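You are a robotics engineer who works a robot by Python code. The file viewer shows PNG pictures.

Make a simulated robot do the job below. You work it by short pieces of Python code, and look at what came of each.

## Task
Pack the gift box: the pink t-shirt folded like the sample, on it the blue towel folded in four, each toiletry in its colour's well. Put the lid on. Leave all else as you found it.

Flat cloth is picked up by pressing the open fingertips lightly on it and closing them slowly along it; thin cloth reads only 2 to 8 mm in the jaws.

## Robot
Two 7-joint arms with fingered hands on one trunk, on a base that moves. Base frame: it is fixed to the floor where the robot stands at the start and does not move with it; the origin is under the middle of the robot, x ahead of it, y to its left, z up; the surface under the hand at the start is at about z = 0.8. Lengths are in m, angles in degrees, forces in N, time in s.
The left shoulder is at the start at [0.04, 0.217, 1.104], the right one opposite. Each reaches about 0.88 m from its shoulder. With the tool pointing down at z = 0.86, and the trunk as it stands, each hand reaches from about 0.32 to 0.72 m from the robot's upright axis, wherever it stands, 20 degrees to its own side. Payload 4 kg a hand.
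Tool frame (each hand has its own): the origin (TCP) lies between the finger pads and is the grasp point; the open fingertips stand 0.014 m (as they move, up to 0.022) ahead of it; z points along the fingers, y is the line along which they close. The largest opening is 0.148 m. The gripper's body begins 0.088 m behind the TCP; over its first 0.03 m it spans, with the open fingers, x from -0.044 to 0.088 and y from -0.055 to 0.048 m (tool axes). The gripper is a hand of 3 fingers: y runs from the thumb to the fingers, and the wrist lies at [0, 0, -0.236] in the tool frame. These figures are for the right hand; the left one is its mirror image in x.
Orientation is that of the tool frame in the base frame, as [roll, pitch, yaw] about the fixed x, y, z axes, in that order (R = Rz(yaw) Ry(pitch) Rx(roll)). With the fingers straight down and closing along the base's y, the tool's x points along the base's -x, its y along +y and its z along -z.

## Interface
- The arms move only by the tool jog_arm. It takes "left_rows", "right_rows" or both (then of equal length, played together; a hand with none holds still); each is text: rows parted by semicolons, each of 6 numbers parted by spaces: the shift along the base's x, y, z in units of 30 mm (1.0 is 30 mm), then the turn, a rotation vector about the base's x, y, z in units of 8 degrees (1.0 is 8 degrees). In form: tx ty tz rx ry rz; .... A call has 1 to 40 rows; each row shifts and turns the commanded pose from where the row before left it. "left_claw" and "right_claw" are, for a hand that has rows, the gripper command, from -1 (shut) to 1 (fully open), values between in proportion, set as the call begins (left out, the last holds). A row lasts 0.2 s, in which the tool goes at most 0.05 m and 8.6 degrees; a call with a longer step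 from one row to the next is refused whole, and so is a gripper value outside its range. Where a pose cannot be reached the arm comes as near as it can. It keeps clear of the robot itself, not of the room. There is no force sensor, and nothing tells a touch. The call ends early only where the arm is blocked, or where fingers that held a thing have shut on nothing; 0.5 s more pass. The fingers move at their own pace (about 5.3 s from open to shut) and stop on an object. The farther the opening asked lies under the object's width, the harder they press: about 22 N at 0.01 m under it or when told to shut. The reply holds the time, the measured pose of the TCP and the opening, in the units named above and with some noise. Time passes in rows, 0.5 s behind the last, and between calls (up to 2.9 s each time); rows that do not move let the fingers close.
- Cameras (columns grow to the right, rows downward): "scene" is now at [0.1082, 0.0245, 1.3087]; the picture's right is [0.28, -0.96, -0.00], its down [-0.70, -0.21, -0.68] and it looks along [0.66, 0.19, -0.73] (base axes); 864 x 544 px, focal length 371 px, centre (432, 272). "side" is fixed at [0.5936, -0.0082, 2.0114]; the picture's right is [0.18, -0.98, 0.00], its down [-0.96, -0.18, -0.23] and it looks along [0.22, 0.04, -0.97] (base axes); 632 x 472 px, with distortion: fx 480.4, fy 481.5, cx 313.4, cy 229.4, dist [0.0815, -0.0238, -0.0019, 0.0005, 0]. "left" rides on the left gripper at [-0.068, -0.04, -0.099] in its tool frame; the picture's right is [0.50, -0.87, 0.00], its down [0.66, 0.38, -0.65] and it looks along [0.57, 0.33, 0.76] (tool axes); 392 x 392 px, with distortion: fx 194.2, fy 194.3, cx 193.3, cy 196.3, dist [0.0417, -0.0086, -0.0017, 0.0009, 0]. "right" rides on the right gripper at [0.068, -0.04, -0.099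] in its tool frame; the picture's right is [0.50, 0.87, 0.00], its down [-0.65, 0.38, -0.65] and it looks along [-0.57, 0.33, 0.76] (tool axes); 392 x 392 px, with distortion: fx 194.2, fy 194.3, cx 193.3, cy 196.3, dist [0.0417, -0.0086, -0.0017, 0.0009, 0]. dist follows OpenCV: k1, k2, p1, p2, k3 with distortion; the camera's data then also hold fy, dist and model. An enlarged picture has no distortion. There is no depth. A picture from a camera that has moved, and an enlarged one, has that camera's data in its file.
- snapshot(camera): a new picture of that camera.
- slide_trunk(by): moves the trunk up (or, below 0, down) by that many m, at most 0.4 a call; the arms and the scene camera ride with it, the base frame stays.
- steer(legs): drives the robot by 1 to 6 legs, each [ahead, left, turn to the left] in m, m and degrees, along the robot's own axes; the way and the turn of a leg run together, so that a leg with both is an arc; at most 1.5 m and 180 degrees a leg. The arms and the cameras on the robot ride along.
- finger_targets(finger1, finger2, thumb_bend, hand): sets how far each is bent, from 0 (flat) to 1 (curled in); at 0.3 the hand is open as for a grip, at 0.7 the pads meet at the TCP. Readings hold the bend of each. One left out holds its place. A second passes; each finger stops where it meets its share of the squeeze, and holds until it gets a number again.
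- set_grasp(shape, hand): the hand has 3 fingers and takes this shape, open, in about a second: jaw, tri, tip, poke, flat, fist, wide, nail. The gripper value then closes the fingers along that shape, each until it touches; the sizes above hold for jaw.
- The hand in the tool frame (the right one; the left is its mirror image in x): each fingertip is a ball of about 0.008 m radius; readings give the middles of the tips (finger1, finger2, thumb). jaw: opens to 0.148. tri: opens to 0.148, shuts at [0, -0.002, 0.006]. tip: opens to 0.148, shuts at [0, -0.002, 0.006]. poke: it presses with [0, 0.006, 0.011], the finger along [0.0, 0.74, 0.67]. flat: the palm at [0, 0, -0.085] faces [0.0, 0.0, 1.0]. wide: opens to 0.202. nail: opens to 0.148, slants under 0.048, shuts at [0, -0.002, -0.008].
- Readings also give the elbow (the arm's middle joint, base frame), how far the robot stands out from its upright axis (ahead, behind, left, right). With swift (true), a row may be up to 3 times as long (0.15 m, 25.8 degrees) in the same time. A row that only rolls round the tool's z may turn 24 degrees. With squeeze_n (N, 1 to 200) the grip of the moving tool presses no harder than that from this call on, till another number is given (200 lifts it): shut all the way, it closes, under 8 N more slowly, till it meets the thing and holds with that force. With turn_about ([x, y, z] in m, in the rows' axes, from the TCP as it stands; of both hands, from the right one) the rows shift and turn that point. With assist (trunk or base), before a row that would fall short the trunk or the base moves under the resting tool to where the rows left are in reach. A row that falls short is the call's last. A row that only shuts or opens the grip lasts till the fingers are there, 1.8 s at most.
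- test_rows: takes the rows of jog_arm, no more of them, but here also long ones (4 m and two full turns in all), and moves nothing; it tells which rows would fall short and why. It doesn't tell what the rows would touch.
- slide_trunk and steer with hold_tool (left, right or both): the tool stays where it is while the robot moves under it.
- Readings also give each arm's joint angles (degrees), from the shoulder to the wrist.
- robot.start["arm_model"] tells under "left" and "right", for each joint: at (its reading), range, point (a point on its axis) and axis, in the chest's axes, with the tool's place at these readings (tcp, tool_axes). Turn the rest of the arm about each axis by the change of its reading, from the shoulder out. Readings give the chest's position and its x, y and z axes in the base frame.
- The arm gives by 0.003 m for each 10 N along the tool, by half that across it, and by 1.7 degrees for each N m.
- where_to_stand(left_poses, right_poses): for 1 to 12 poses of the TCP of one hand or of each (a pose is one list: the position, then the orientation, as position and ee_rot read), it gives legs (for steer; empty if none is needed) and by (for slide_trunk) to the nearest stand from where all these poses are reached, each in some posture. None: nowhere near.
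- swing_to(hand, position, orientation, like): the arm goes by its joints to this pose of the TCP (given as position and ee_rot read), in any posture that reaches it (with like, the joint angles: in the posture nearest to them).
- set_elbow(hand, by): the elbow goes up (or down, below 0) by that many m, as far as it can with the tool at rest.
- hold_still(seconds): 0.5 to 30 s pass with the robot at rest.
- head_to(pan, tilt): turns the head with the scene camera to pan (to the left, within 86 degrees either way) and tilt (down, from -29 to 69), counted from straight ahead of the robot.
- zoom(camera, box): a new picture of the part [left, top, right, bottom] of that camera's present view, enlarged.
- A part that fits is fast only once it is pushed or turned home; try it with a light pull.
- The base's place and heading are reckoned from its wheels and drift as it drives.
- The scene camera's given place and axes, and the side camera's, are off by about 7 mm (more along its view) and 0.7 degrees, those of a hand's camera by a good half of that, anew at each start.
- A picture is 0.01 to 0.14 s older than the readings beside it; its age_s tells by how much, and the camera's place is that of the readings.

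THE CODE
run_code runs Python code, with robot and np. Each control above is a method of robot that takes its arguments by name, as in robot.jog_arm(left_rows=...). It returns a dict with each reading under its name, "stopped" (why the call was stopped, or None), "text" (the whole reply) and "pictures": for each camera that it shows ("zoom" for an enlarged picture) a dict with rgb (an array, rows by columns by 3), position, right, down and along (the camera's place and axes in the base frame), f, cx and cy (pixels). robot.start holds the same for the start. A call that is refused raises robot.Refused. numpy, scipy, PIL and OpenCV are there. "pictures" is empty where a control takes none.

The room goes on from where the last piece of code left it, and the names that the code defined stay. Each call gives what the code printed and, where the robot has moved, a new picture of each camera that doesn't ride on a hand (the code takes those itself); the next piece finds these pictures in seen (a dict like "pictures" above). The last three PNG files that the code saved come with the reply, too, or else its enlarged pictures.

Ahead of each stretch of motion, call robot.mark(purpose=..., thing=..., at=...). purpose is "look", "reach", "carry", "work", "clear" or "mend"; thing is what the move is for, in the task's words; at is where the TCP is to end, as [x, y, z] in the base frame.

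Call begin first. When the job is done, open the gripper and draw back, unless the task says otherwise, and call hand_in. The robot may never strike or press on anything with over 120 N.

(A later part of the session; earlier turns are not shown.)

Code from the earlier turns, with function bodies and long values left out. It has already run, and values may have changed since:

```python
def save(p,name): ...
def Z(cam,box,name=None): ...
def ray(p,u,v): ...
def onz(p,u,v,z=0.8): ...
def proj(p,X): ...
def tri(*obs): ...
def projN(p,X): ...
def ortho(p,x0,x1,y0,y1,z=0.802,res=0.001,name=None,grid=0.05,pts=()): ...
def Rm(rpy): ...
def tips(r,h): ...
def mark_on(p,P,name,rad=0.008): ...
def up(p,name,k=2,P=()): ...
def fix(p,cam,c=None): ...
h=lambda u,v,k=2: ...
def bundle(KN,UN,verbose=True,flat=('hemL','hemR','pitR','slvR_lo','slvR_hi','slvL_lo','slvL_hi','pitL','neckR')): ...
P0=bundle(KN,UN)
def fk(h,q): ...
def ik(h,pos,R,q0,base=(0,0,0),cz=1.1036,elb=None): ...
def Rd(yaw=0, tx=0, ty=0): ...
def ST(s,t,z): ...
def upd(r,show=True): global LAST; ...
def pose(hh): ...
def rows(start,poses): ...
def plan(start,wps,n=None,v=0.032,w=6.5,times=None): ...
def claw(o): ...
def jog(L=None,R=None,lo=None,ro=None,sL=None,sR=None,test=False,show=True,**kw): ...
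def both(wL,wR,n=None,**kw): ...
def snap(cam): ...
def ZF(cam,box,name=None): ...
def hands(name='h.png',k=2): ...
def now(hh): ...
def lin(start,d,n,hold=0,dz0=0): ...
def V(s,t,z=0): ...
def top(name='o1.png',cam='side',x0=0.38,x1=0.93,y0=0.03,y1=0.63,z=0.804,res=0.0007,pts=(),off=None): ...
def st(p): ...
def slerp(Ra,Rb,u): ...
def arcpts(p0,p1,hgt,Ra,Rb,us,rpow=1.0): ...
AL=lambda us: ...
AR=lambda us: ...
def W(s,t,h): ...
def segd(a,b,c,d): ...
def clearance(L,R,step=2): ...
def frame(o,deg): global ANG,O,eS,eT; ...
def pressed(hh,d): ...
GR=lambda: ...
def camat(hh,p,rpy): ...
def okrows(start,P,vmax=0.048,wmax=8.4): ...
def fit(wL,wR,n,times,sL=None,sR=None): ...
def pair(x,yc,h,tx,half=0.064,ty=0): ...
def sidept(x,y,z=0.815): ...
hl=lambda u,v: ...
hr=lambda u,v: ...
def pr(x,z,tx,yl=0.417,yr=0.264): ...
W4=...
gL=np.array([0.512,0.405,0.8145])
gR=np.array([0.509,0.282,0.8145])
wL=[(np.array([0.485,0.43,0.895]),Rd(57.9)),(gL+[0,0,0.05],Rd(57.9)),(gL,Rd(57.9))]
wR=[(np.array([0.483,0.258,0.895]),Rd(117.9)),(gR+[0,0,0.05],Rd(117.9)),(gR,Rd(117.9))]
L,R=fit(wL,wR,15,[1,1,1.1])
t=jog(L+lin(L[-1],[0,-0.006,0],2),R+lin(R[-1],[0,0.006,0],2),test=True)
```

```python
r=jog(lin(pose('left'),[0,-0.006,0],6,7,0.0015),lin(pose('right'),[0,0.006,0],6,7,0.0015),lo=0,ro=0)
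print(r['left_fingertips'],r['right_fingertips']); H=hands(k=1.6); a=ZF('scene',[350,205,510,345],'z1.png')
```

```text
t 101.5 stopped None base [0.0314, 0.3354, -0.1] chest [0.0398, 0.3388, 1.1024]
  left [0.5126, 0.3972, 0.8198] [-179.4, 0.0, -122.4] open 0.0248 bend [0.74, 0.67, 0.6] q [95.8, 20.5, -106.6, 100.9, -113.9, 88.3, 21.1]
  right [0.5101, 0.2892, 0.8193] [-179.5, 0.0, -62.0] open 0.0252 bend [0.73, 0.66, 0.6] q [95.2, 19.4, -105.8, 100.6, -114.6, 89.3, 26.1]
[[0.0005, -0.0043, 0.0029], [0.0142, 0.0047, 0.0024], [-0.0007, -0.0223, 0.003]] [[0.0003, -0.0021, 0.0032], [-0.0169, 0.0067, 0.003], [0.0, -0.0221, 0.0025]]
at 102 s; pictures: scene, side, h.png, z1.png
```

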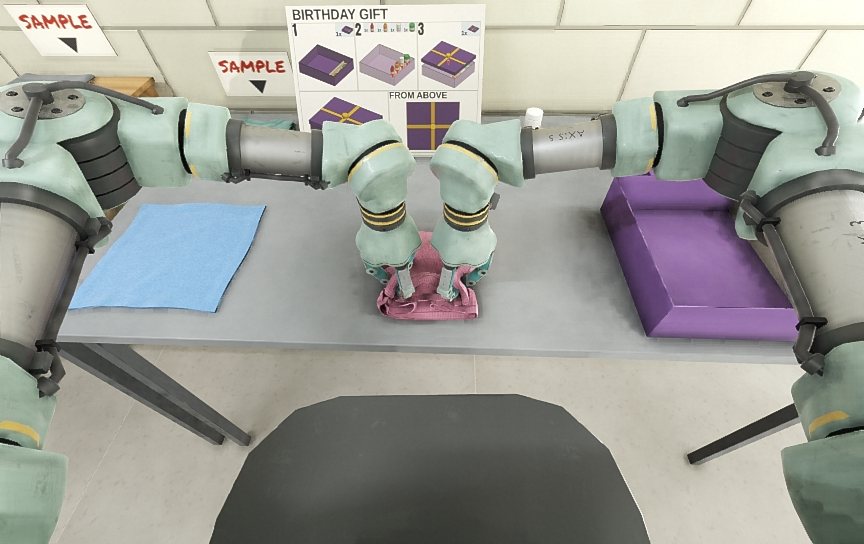

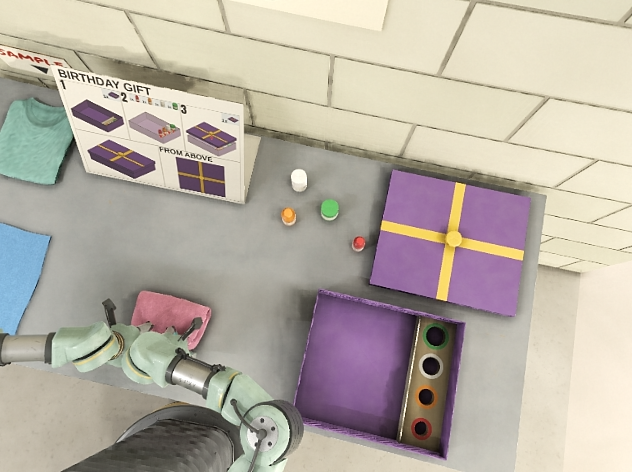

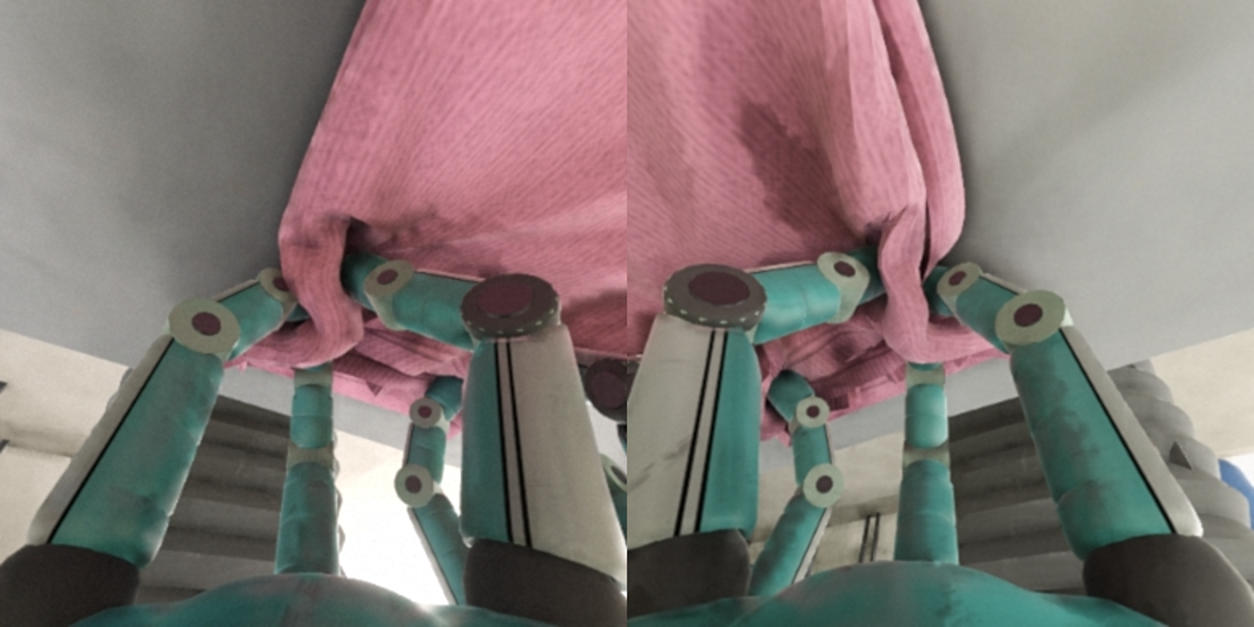

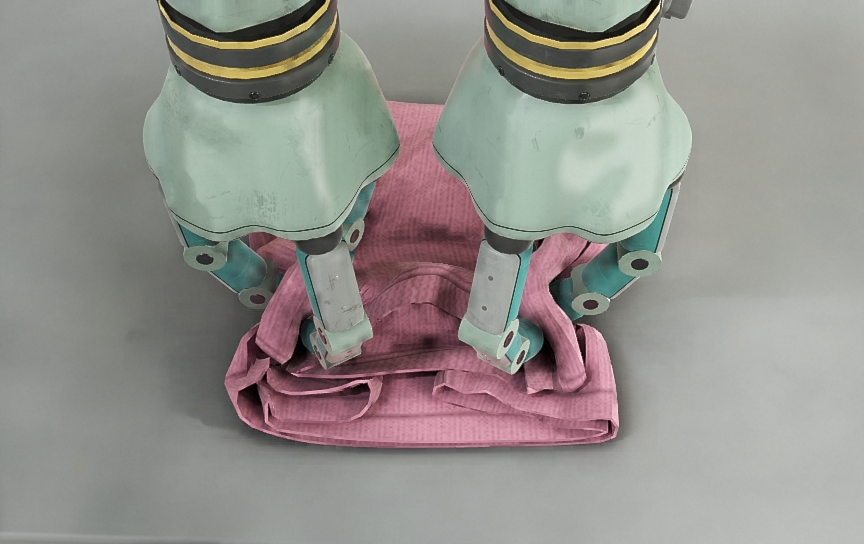

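```python
sL=(np.array([0.512,0.399,0.816]),Rd(57.9)); sR=(np.array([0.509,0.288,0.816]),Rd(117.9))
def pk(x,yc,z,tx=0,half=0.056): return (np.array([x+0.0015,yc+half,z]),Rd(57.9,tx)),(np.array([x-0.0015,yc-half,z]),Rd(117.9,tx))
W5=[pk(0.52,0.343,0.86),pk(0.56,0.343,0.94),pk(0.60,0.343,1.045,5)]
L,R=fit([w[0] for w in W5],[w[1] for w in W5],16,[0.8,1,1],sL,sR)
robot.mark(purpose='carry',thing='folded pink t-shirt into the gift box',at=[0.53,-0.08,0.84])
r=jog(L,R,sL=sL,sR=sR); H=hands(k=1.6); a=ZF('scene',[330,60,540,260],'z1.png'); top(x1=0.8,y0=0.15,y1=0.6,res=0.0006,z=0.95);
```

```text
t 105.8 stopped None base [0.0314, 0.3354, -0.1] chest [0.0413, 0.3388, 1.1024]
  left [0.6013, 0.3984, 1.0451] [-175.8, 2.9, -122.2] open 0.0229 bend [0.74, 0.67, 0.6] q [117.8, 13.9, -104.7, 73.8, -100.7, 106.8, -9.6]
  right [0.5992, 0.2874, 1.0454] [-175.6, -2.3, -62.2] open 0.0237 bend [0.73, 0.66, 0.6] q [117.4, 13.1, -103.8, 73.4, -101.1, 107.3, -4.7]
at 107 s; pictures: scene, side, h.png, z1.png, o1.png
```

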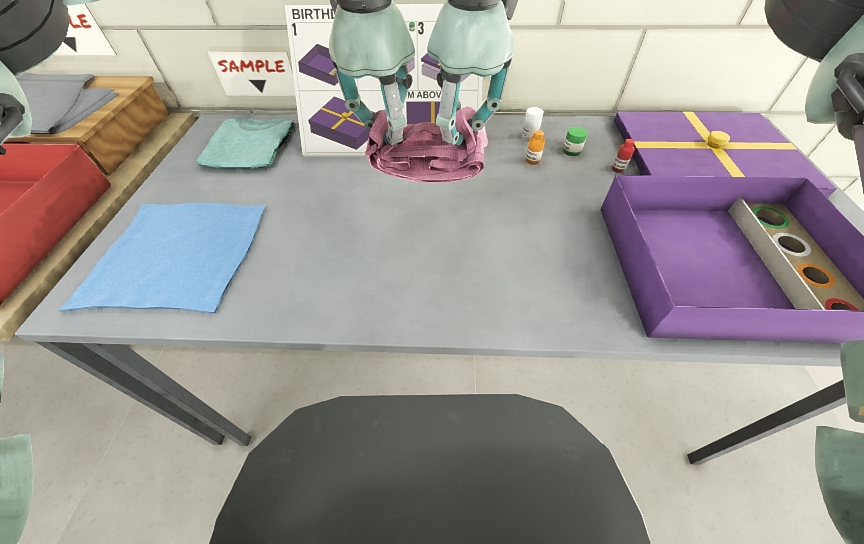

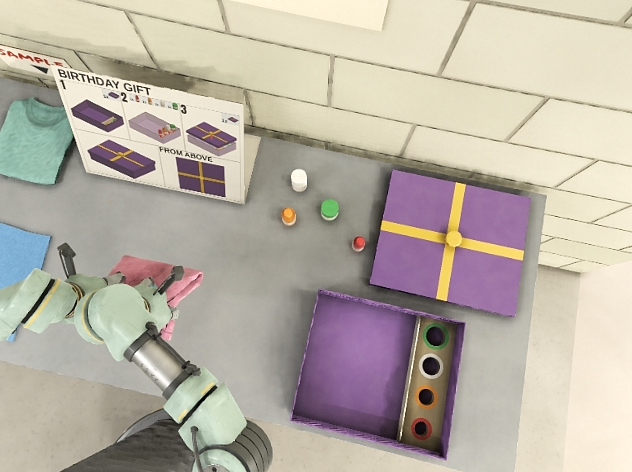

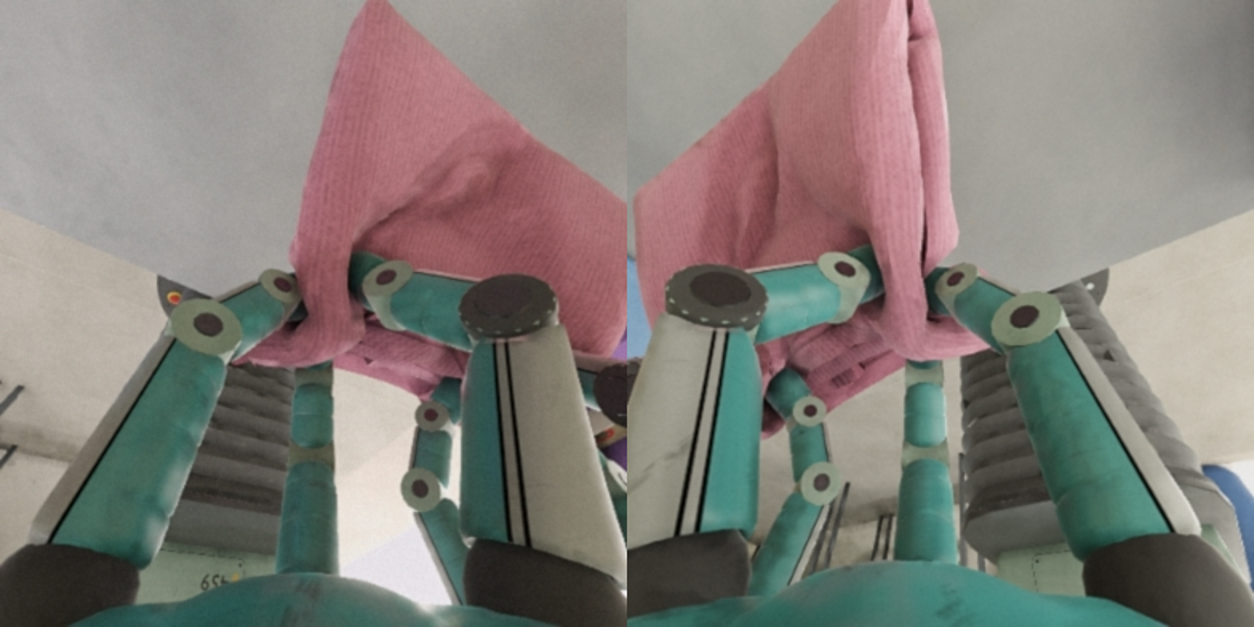

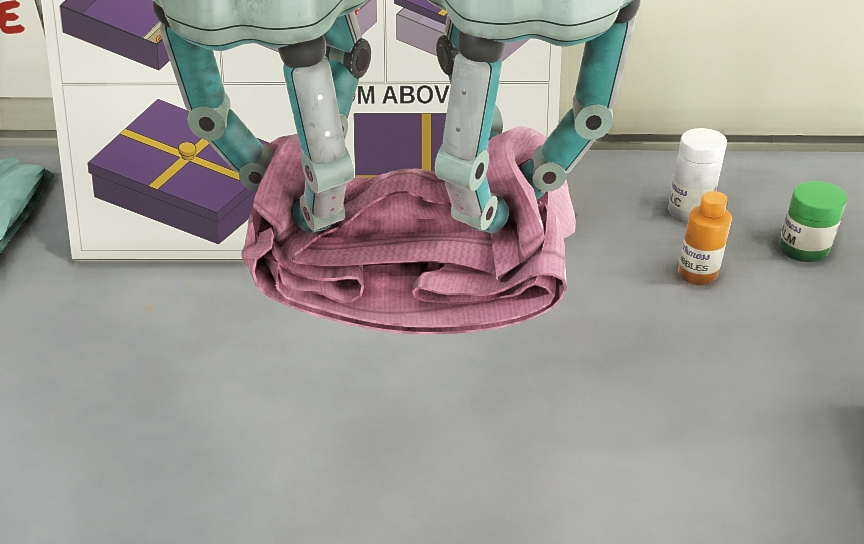

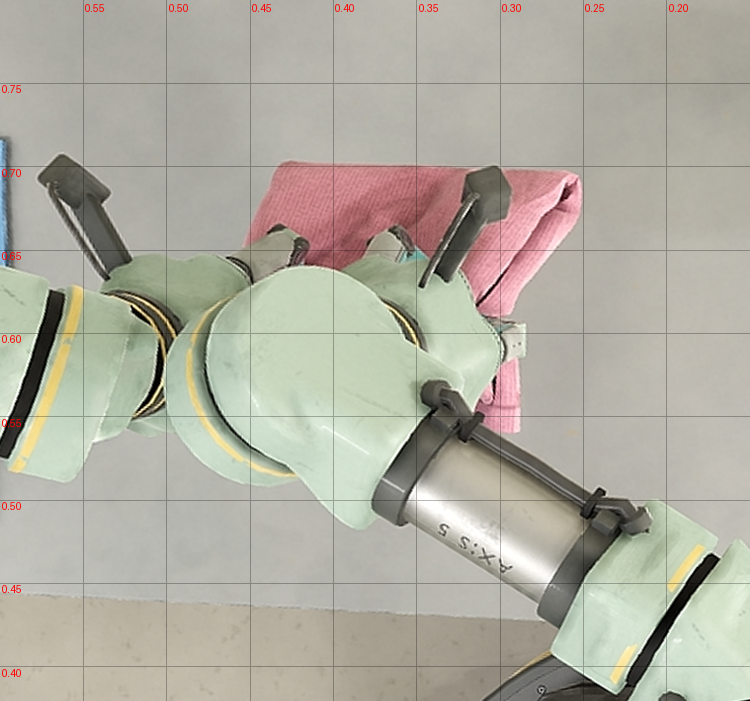

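```python
r=upd(robot.steer(legs=[[0.0,-0.477,0]]))
sc=ZF('scene',[260,140,640,400],'z1.png')
ortho(sc,0.36,0.76,-0.40,0.06,z=0.885,res=0.0006,name='o1.png',pts=[P0[k] for k in('boxFL','boxNL','boxNR')]);
ortho(sc,0.36,0.76,-0.40,0.06,z=0.8248,res=0.0006,name='o2.png',pts=[P0[k] for k in('wG','wW','wO','wR')]);
```

```text
t 109.7 stopped None base [0.0341, -0.1407, -0.1] chest [0.0401, -0.1371, 1.1024]
  left [0.6005, -0.08, 1.0449] [-175.7, 2.8, -122.4] open 0.0229 bend [0.74, 0.67, 0.6] q [117.8, 13.9, -104.7, 73.8, -100.7, 106.7, -9.5]
  right [0.5977, -0.1907, 1.0453] [-175.7, -2.4, -62.4] open 0.0237 bend [0.73, 0.66, 0.6] q [117.4, 13.1, -103.8, 73.5, -101.1, 107.3, -4.6]
at 110 s; pictures: scene, side, z1.png, o1.png, o2.png
```

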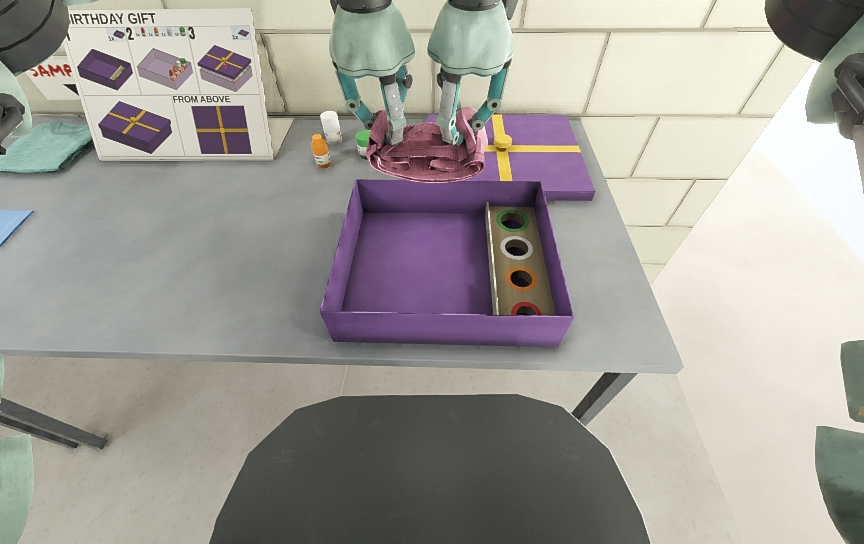

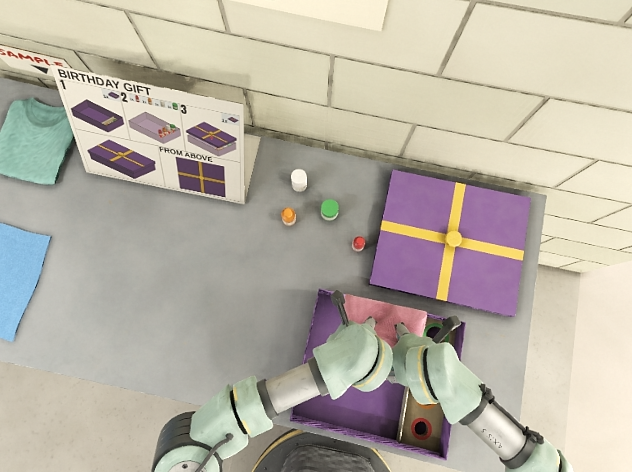

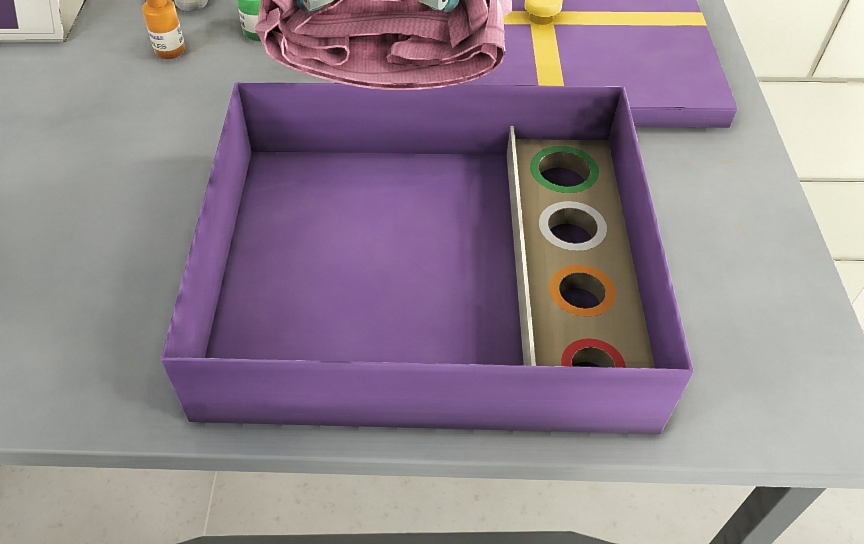

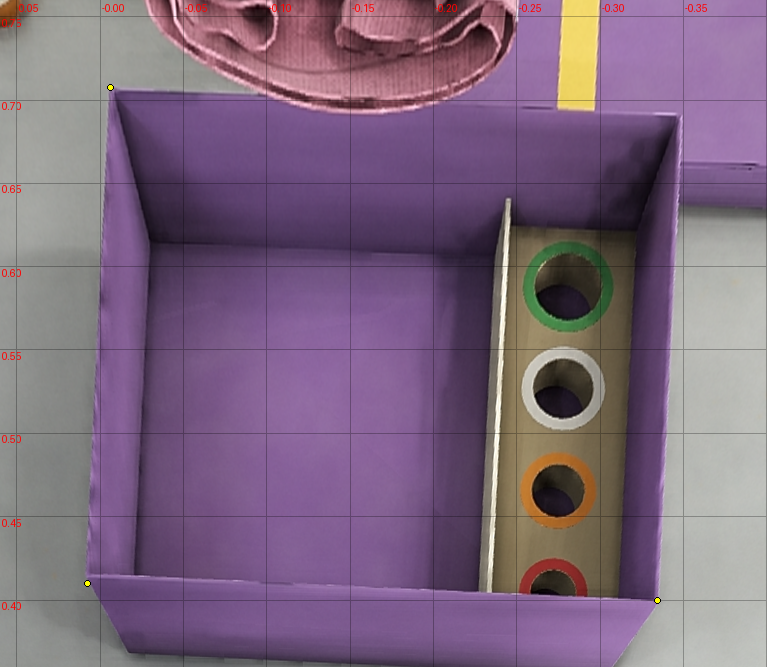

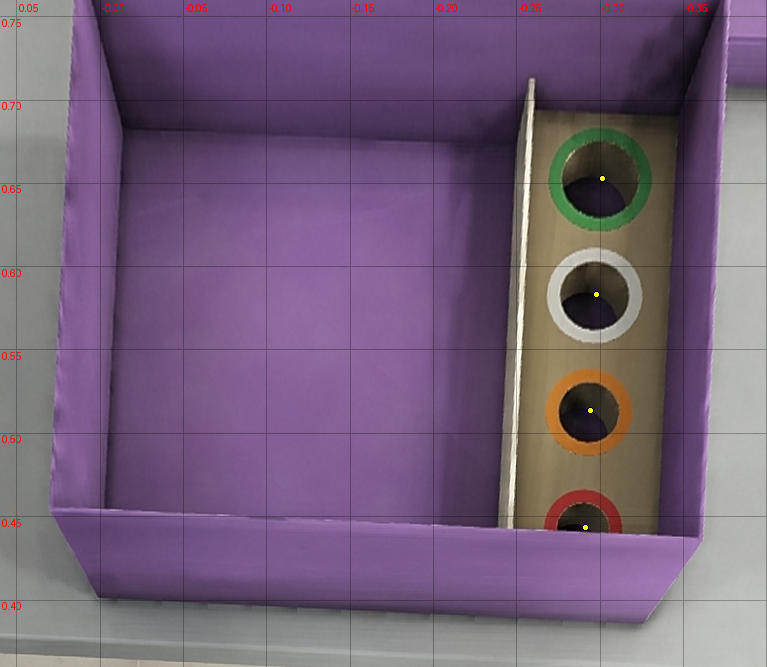

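```python
W6=[pk(0.575,-0.133,0.97,6),pk(0.562,-0.132,0.895,6),pk(0.542,-0.131,0.853,3),pk(0.526,-0.130,0.826,0)]
L,R=fit([w[0] for w in W6],[w[1] for w in W6],17,[1,1,0.9,0.8]); t=jog(L,R,test=True)
if 'every row' in t['text']:
    r=jog(L,R); H=hands(k=1.6); a=ZF('scene',[310,170,580,350],'z1.png'); top(x1=0.75,y0=-0.4,y1=0.06,res=0.0006,z=0.82);
```

```text
every row is in reach
left fingertips at the last pose, as now bent (base frame): [[0.53, -0.078, 0.823], [0.515, -0.085, 0.822], [0.546, -0.087, 0.823]]
right fingertips at the last pose, as now bent (base frame): [[0.526, -0.187, 0.822], [0.511, -0.175, 0.822], [0.543, -0.177, 0.822]]
t 113.8 stopped None base [0.0341, -0.1409, -0.1] chest [0.0396, -0.139, 1.1025]
  left [0.5274, -0.076, 0.8276] [-179.7, 0.2, -122.0] open 0.0229 bend [0.74, 0.67, 0.6] q [97.0, 20.5, -107.1, 97.7, -112.0, 88.8, 17.9]
  right [0.524, -0.1878, 0.8269] [-179.6, 0.1, -62.2] open 0.0237 bend [0.73, 0.66, 0.6] q [96.2, 18.3, -106.0, 96.9, -112.4, 89.3, 22.9]
at 115 s; pictures: scene, side, h.png, z1.png, o1.png
```

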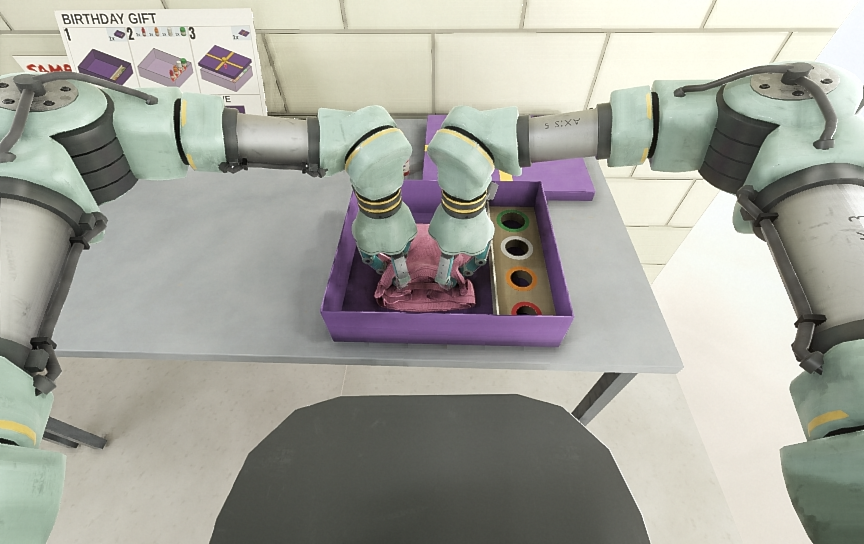

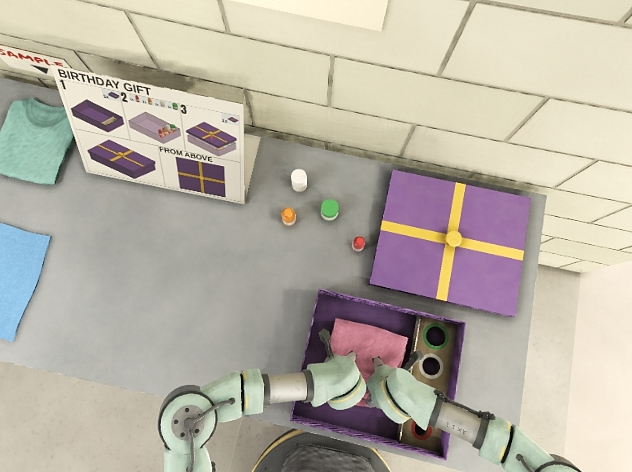

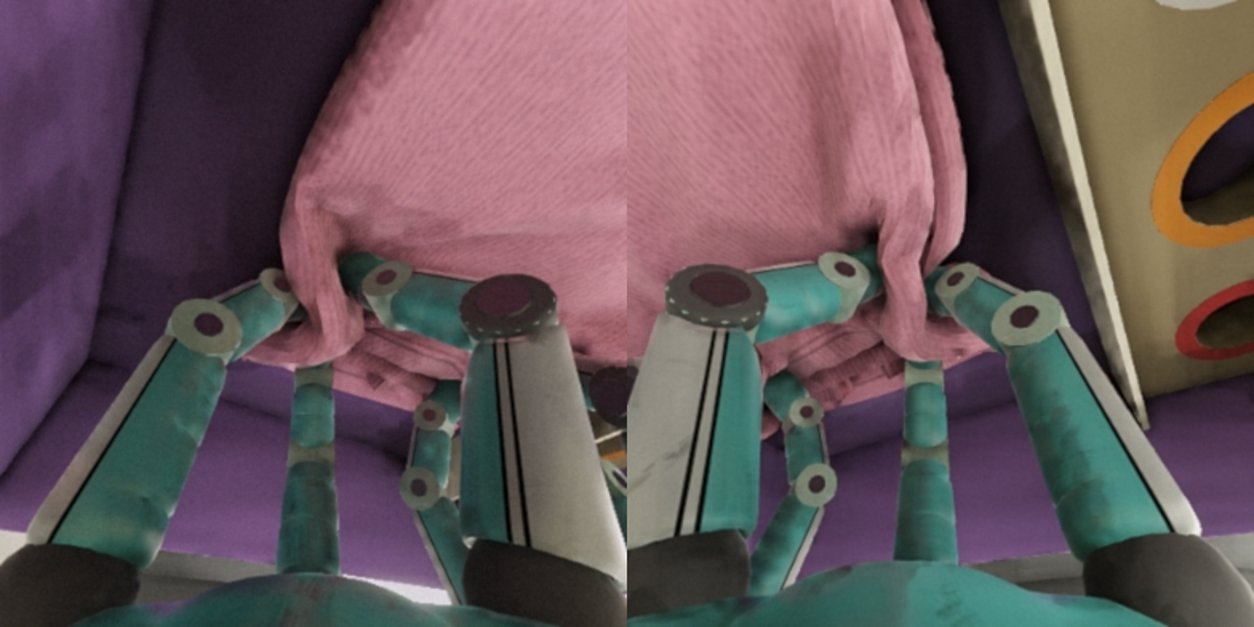

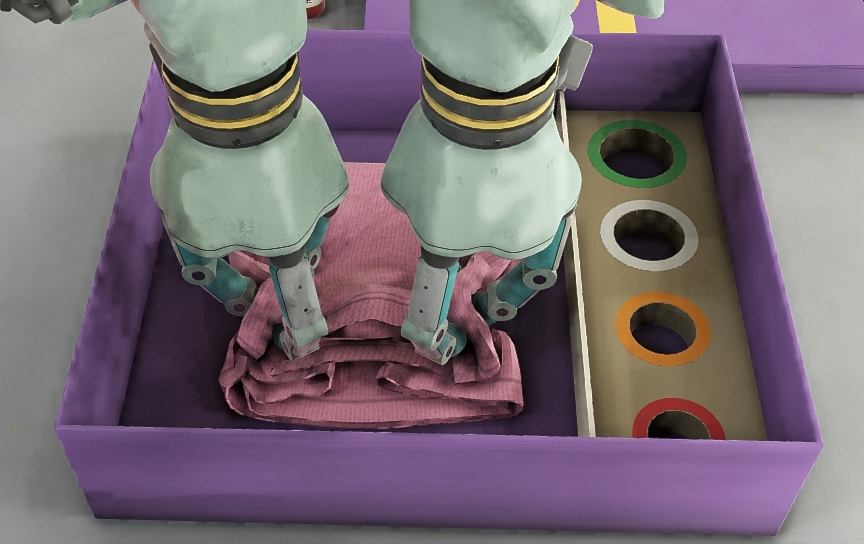

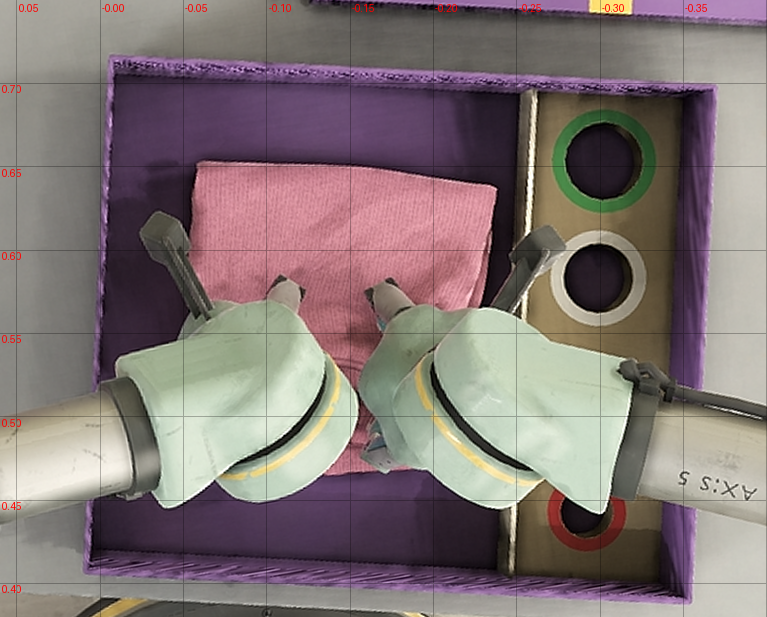

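```python
robot.mark(purpose='clear',thing='folded pink t-shirt',at=[0.527,-0.076,0.93])
r=jog(lin(pose('left'),[0,0.0,-0.003],3,6),lin(pose('right'),[0,0.002,-0.003],3,6),lo=0.056,ro=0.052)
print(tips(r,'left'),tips(r,'right'))
H=hands(k=1.6); a=ZF('scene',[310,170,580,350],'z1.png')
```

```text
t 117.8 stopped None base [0.0341, -0.1409, -0.1] chest [0.0391, -0.139, 1.1025]
  left [0.5274, -0.076, 0.8255] [-179.7, 0.2, -122.1] open 0.0403 bend [0.61, 0.61, 0.59] q [96.7, 20.5, -107.2, 97.6, -112.2, 88.6, 17.9]
  right [0.524, -0.1857, 0.8247] [-179.5, 0.1, -62.2] open 0.0407 bend [0.61, 0.6, 0.59] q [95.9, 18.0, -106.1, 96.6, -112.7, 89.1, 23.2]
[[ 0.5282 -0.0504  0.8211]
 [ 0.5044 -0.0885  0.821 ]
 [ 0.5493 -0.0903  0.8204]] [[ 0.5226 -0.2117  0.8189]
 [ 0.5009 -0.1706  0.8195]
 [ 0.5483 -0.1734  0.8197]]
at 119 s; pictures: scene, side, h.png, z1.png
```

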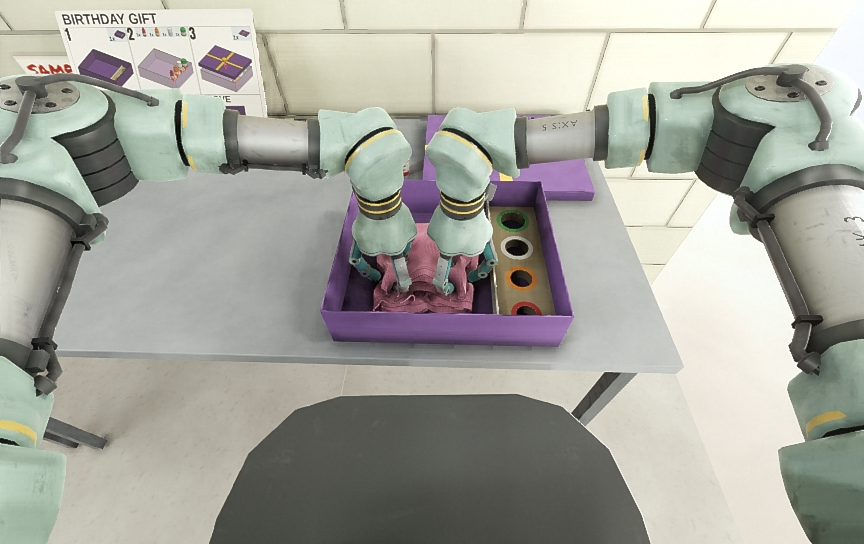

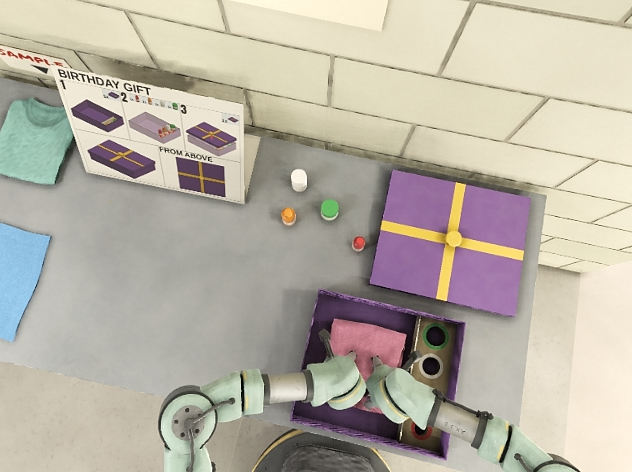

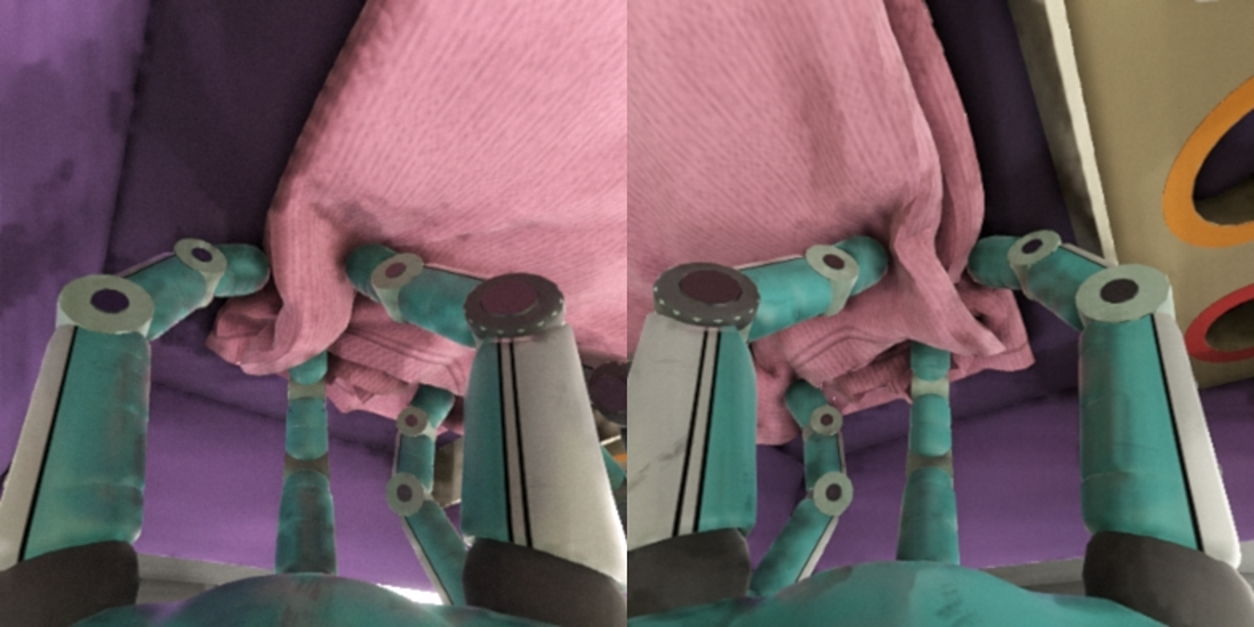

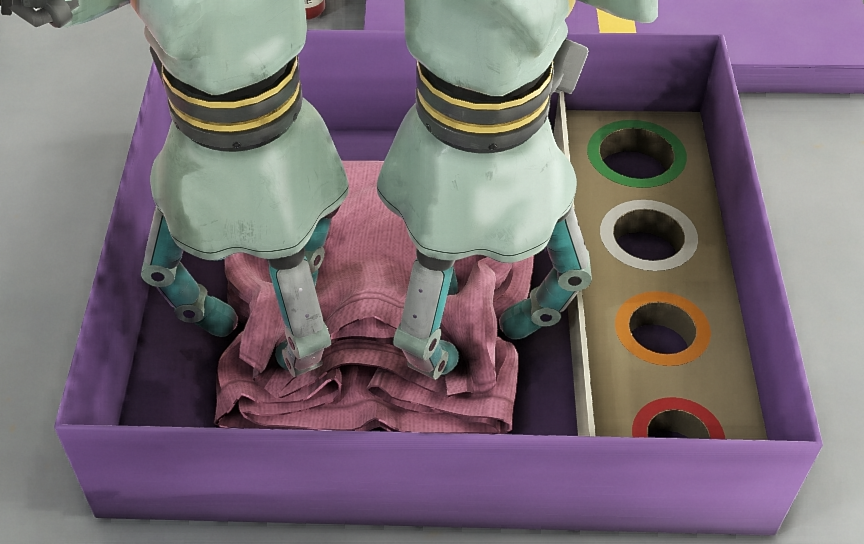

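```python
pL=pose('left')[0]; pR=pose('right')[0]
wL=[(pL+[0,0,0.03],Rd(57.9)),(pL+[0,0.003,0.085],Rd(57.9)),(np.array([0.53,0.01,0.945]),Rd(57.9))]
wR=[(pR+[0,0,0.03],Rd(117.9)),(pR+[0,-0.01,0.085],Rd(117.9)),(np.array([0.53,-0.28,0.945]),Rd(117.9))]
L,R=fit(wL,wR,12,[1,0.9,1.1]); t=jog(L,R,test=True)
if 'every row' in t['text']:
    robot.mark(purpose='clear',thing='folded pink t-shirt',at=[0.53,0.01,0.945])
    r=jog(L,R); H=hands(k=1.6); a=ZF('scene',[330,190,530,330],'z1.png'); top(x1=0.75,y0=-0.4,y1=0.06,res=0.0006,z=0.82);
```

```text
every row is in reach
left fingertips at the last pose, as now bent (base frame): [[0.53, 0.038, 0.937], [0.506, -0.002, 0.938], [0.552, -0.003, 0.936]]
right fingertips at the last pose, as now bent (base frame): [[0.529, -0.305, 0.938], [0.506, -0.265, 0.938], [0.554, -0.267, 0.938]]
t 125.1 stopped None base [0.0341, -0.1409, -0.1] chest [0.0397, -0.139, 1.1024]
  left [0.5293, 0.0104, 0.9426] [179.8, -0.2, -122.1] open 0.0551 bend [0.55, 0.55, 0.55] q [110.8, 32.6, -106.2, 100.9, -104.0, 98.9, 2.5]
  right [0.5304, -0.2806, 0.9432] [179.7, 0.0, -62.2] open 0.0533 bend [0.56, 0.56, 0.56] q [110.2, 30.7, -105.5, 99.7, -104.3, 99.6, 6.9]
at 125 s; pictures: scene, side, h.png, z1.png, o1.png
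```

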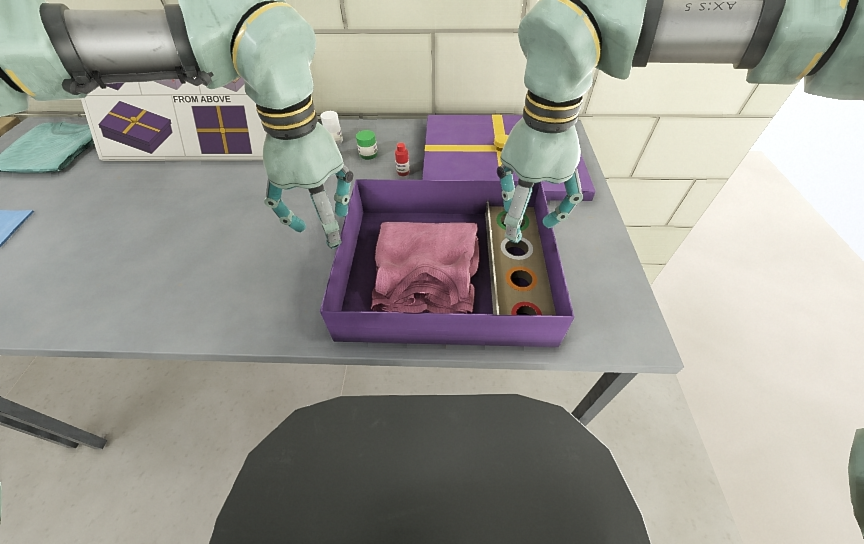

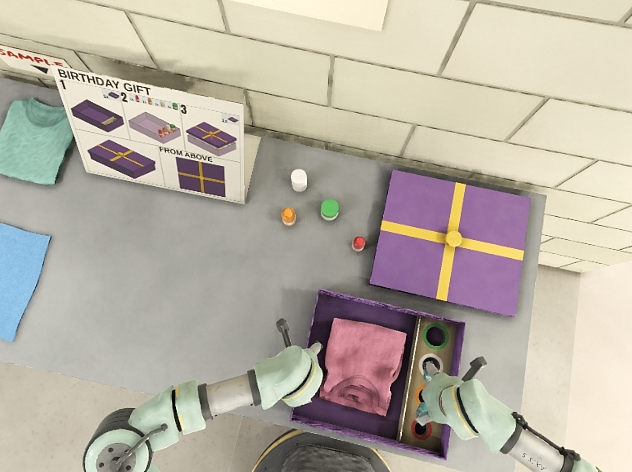

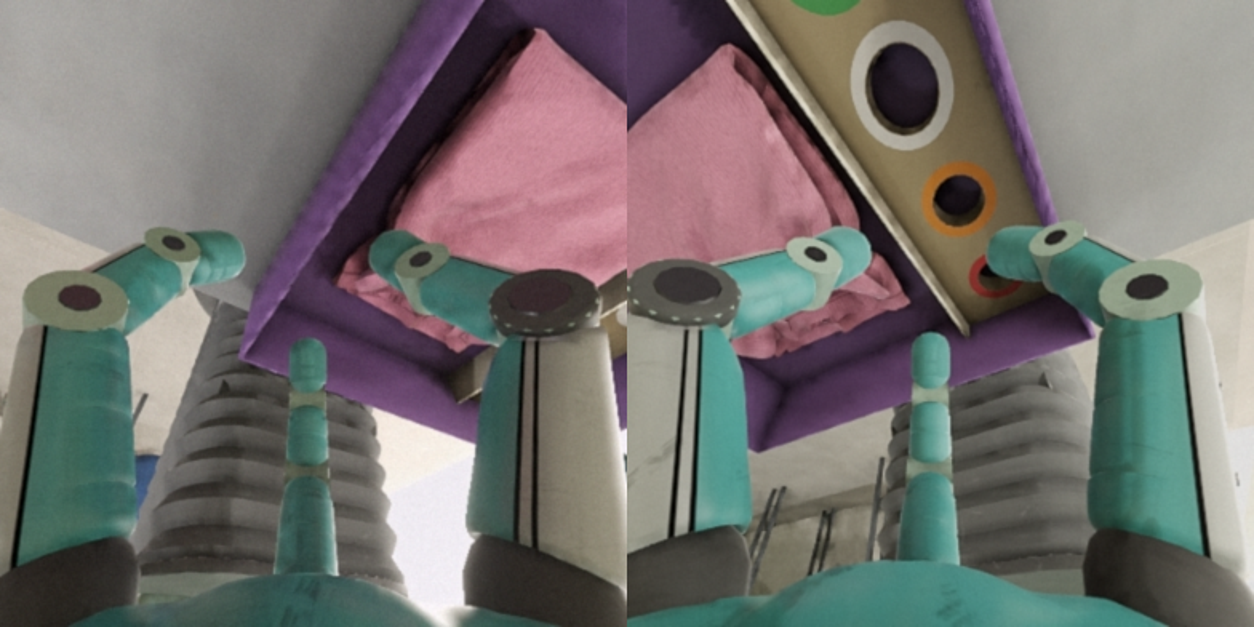

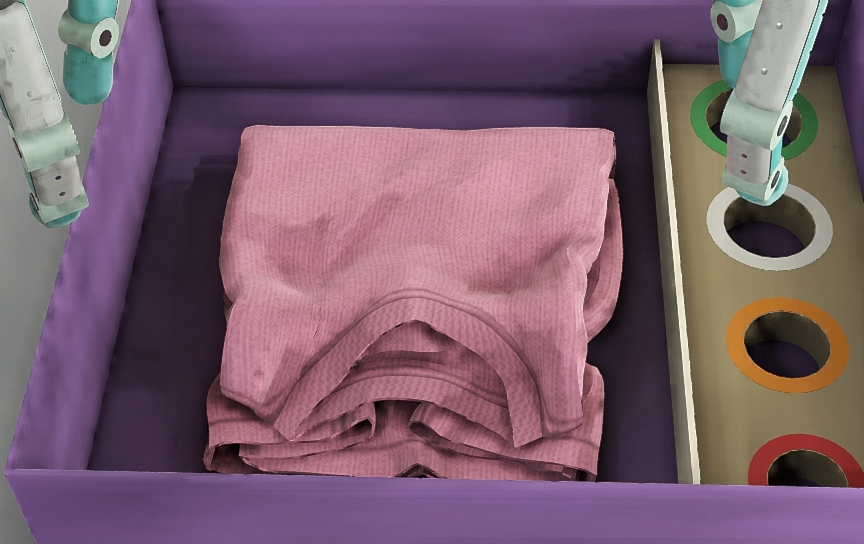

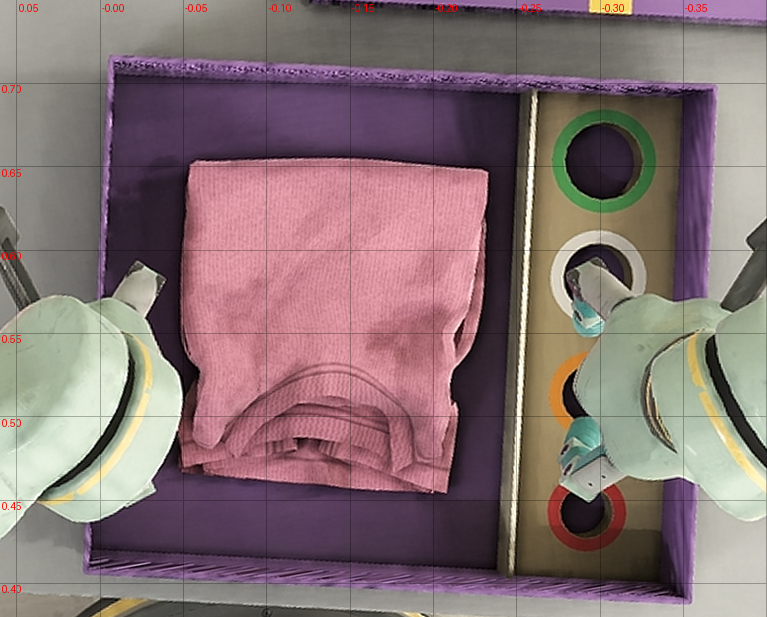

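```python
g=np.array([0.519,-0.131,0.8235])
wR=[(np.array([0.523,-0.17,0.935]),Rd(100)),(g+[0,0,0.055],Rd(87.9)),(g,Rd(87.9))]
wL=[(np.array([0.53,0.04,0.945]),Rd(57.9)),(np.array([0.53,0.06,0.945]),Rd(57.9)),(np.array([0.53,0.07,0.945]),Rd(57.9))]
L,R=fit(wL,wR,14,[1.1,0.9,1.1]); clearance(L,R); t=jog(L,R,test=True)
if 'every row' in t['text']:
    robot.mark(purpose='work',thing='folded pink t-shirt, smooth the ridge',at=g.round(3).tolist())
    r=jog(L,R,ro=0.094); print(tips(r,'right')); H=hands(k=1.6); a=ZF('scene',[330,190,530,330],'z1.png')
```

```text
clear [0.155, 0.115, 0.083, 0.068, 0.075, 0.081, 0.084, 0.084] [ 112.   40. -109.  101. -105.   99.   -5.] [  93.   10. -103.   90. -114.   92.   54.]
every row is in reach
left fingertips at the last pose, as now bent (base frame): [[0.532, 0.106, 0.939], [0.499, 0.054, 0.939], [0.561, 0.051, 0.939]]
right fingertips at the last pose, as now bent (base frame): [[0.5, -0.158, 0.818], [0.502, -0.099, 0.818], [0.552, -0.131, 0.817]]
t 129.2 stopped None base [0.0341, -0.1409, -0.1] chest [0.0391, -0.138, 1.1024]
  left [0.53, 0.0706, 0.9452] [179.8, -0.2, -122.1] open 0.0551 bend [0.55, 0.55, 0.55] q [112.7, 40.0, -108.8, 101.7, -104.6, 100.0, -4.8]
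  right [0.5187, -0.1294, 0.8252] [-179.8, -0.2, -92.0] open 0.0947 bend [0.45, 0.45, 0.45] q [94.3, 9.9, -103.6, 91.3, -113.9, 92.2, 54.8]
[[ 0.4897 -0.1756  0.8188]
 [ 0.494  -0.0816  0.8192]
 [ 0.5743 -0.1318  0.8199]]
at 129 s; pictures: scene, side, h.png, z1.png
```

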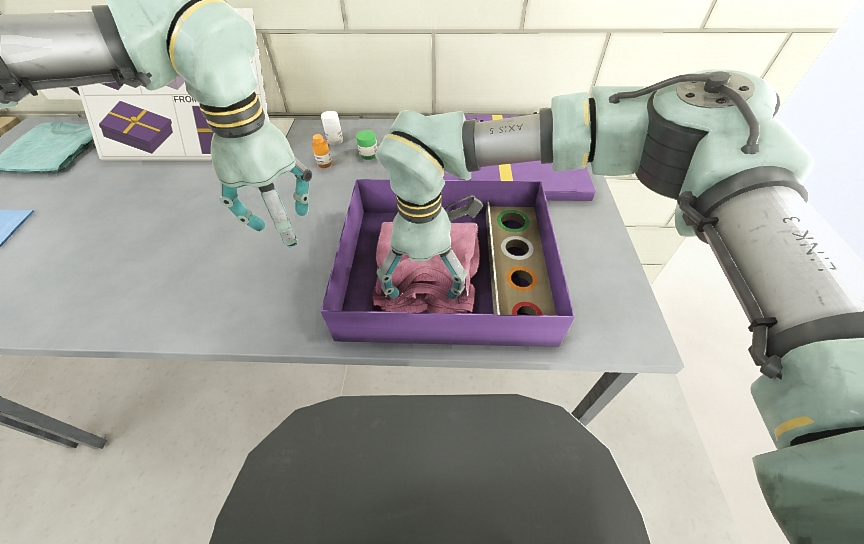

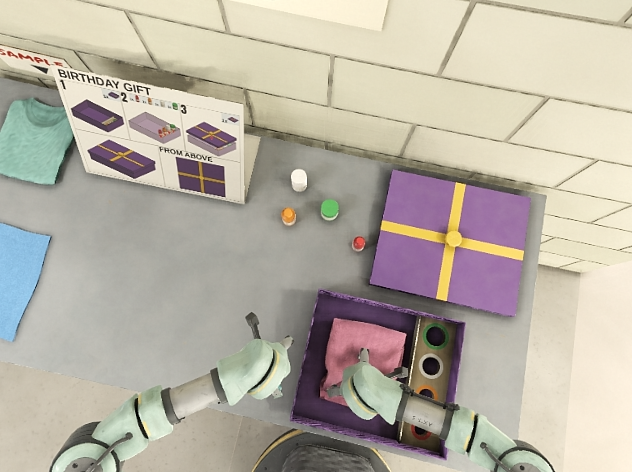

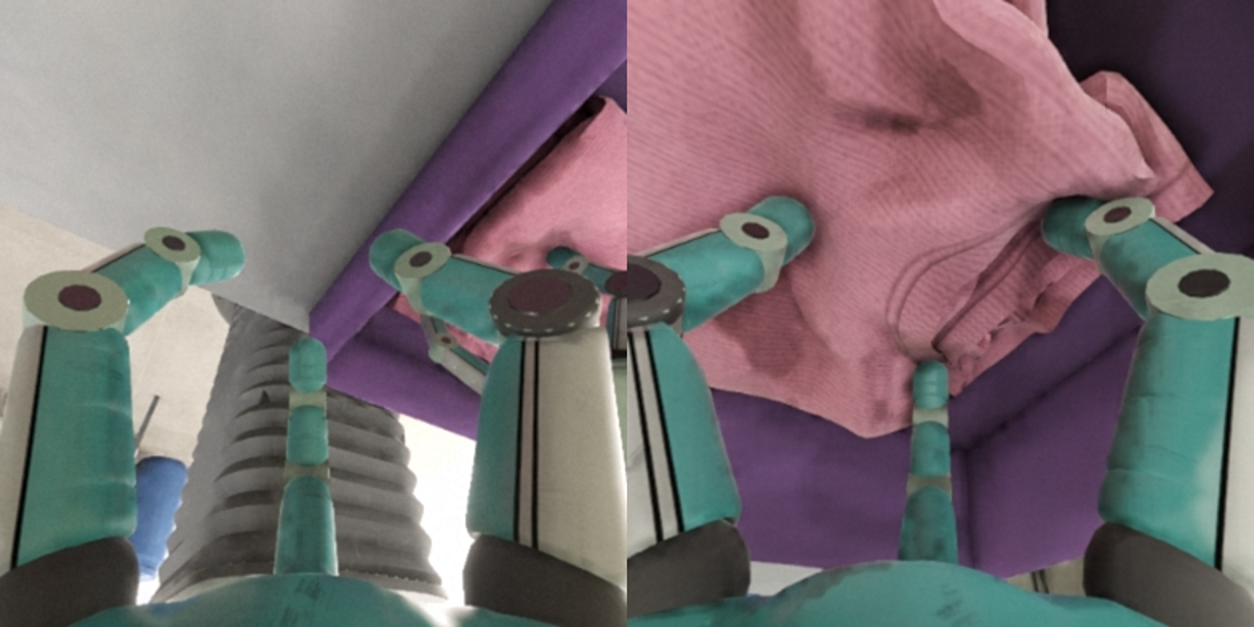

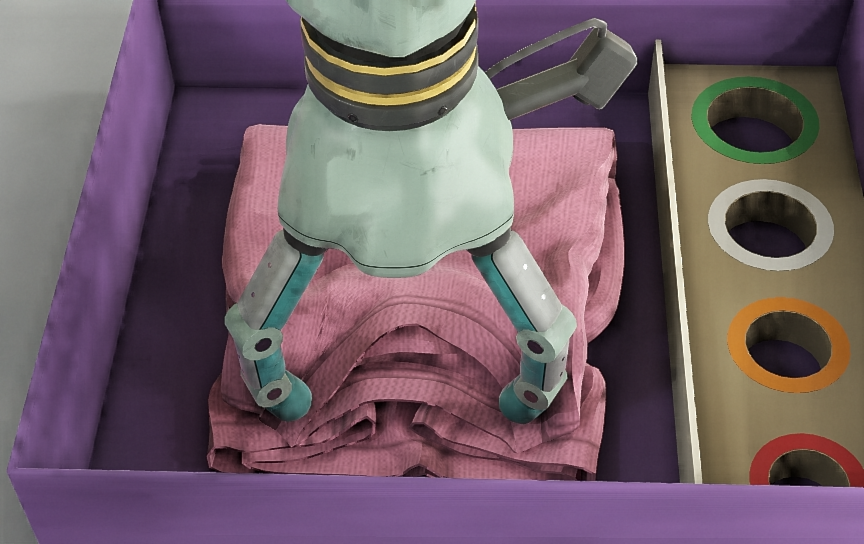

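```python
r=jog(R=lin(pose('right'),[-0.009,0,0],6,1,-0.0005),ro=0.122); print(tips(r,'right'))
p=pose('right')[0]; sR=(p-[0,0,0.002],pose('right')[1])
wR=[(p+[0,0,0.035],Rd(87.9)),(p+[0,0,0.085],Rd(87.9)),(np.array([0.50,-0.20,0.96]),Rd(100))]
_,R=fit(None,wR,10,[1,0.8,1],sR=sR)
robot.mark(purpose='clear',thing='folded pink t-shirt',at=[0.50,-0.20,0.96])
r=jog(R=R,sR=sR); H=hands(k=1.6); a=ZF('scene',[330,190,530,330],'z1.png'); top(x1=0.75,y0=-0.4,y1=0.06,res=0.0006,z=0.82);
```

```text
t 131.2 stopped None base [0.0341, -0.1409, -0.1] chest [0.0395, -0.138, 1.1024]
  left [0.5301, 0.0706, 0.9451] [179.8, -0.2, -122.1] open 0.0551 bend [0.55, 0.55, 0.55] q [112.7, 40.0, -108.8, 101.7, -104.6, 100.0, -4.8]
  right [0.5106, -0.1298, 0.8244] [-179.8, 0.1, -92.0] open 0.0596 bend [0.56, 0.56, 0.54] q [94.2, 10.5, -103.4, 93.6, -114.4, 91.9, 56.7]
[[ 0.4921 -0.159   0.8207]
 [ 0.4942 -0.0976  0.8192]
 [ 0.5455 -0.1305  0.8197]]
t 133.9 stopped None base [0.0341, -0.1409, -0.1] chest [0.0394, -0.1384, 1.1024]
  left [0.5303, 0.0698, 0.9449] [179.8, -0.1, -122.1] open 0.0551 bend [0.55, 0.55, 0.55] q [112.6, 40.0, -108.7, 101.7, -104.6, 99.9, -4.7]
  right [0.4988, -0.2002, 0.9602] [180.0, 0.1, -79.9] open 0.1206 bend [0.37, 0.37, 0.38] q [109.8, 21.8, -99.7, 101.7, -104.0, 101.4, 35.7]
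at 134 s; pictures: scene, side, h.png, z1.png, o1.png
```

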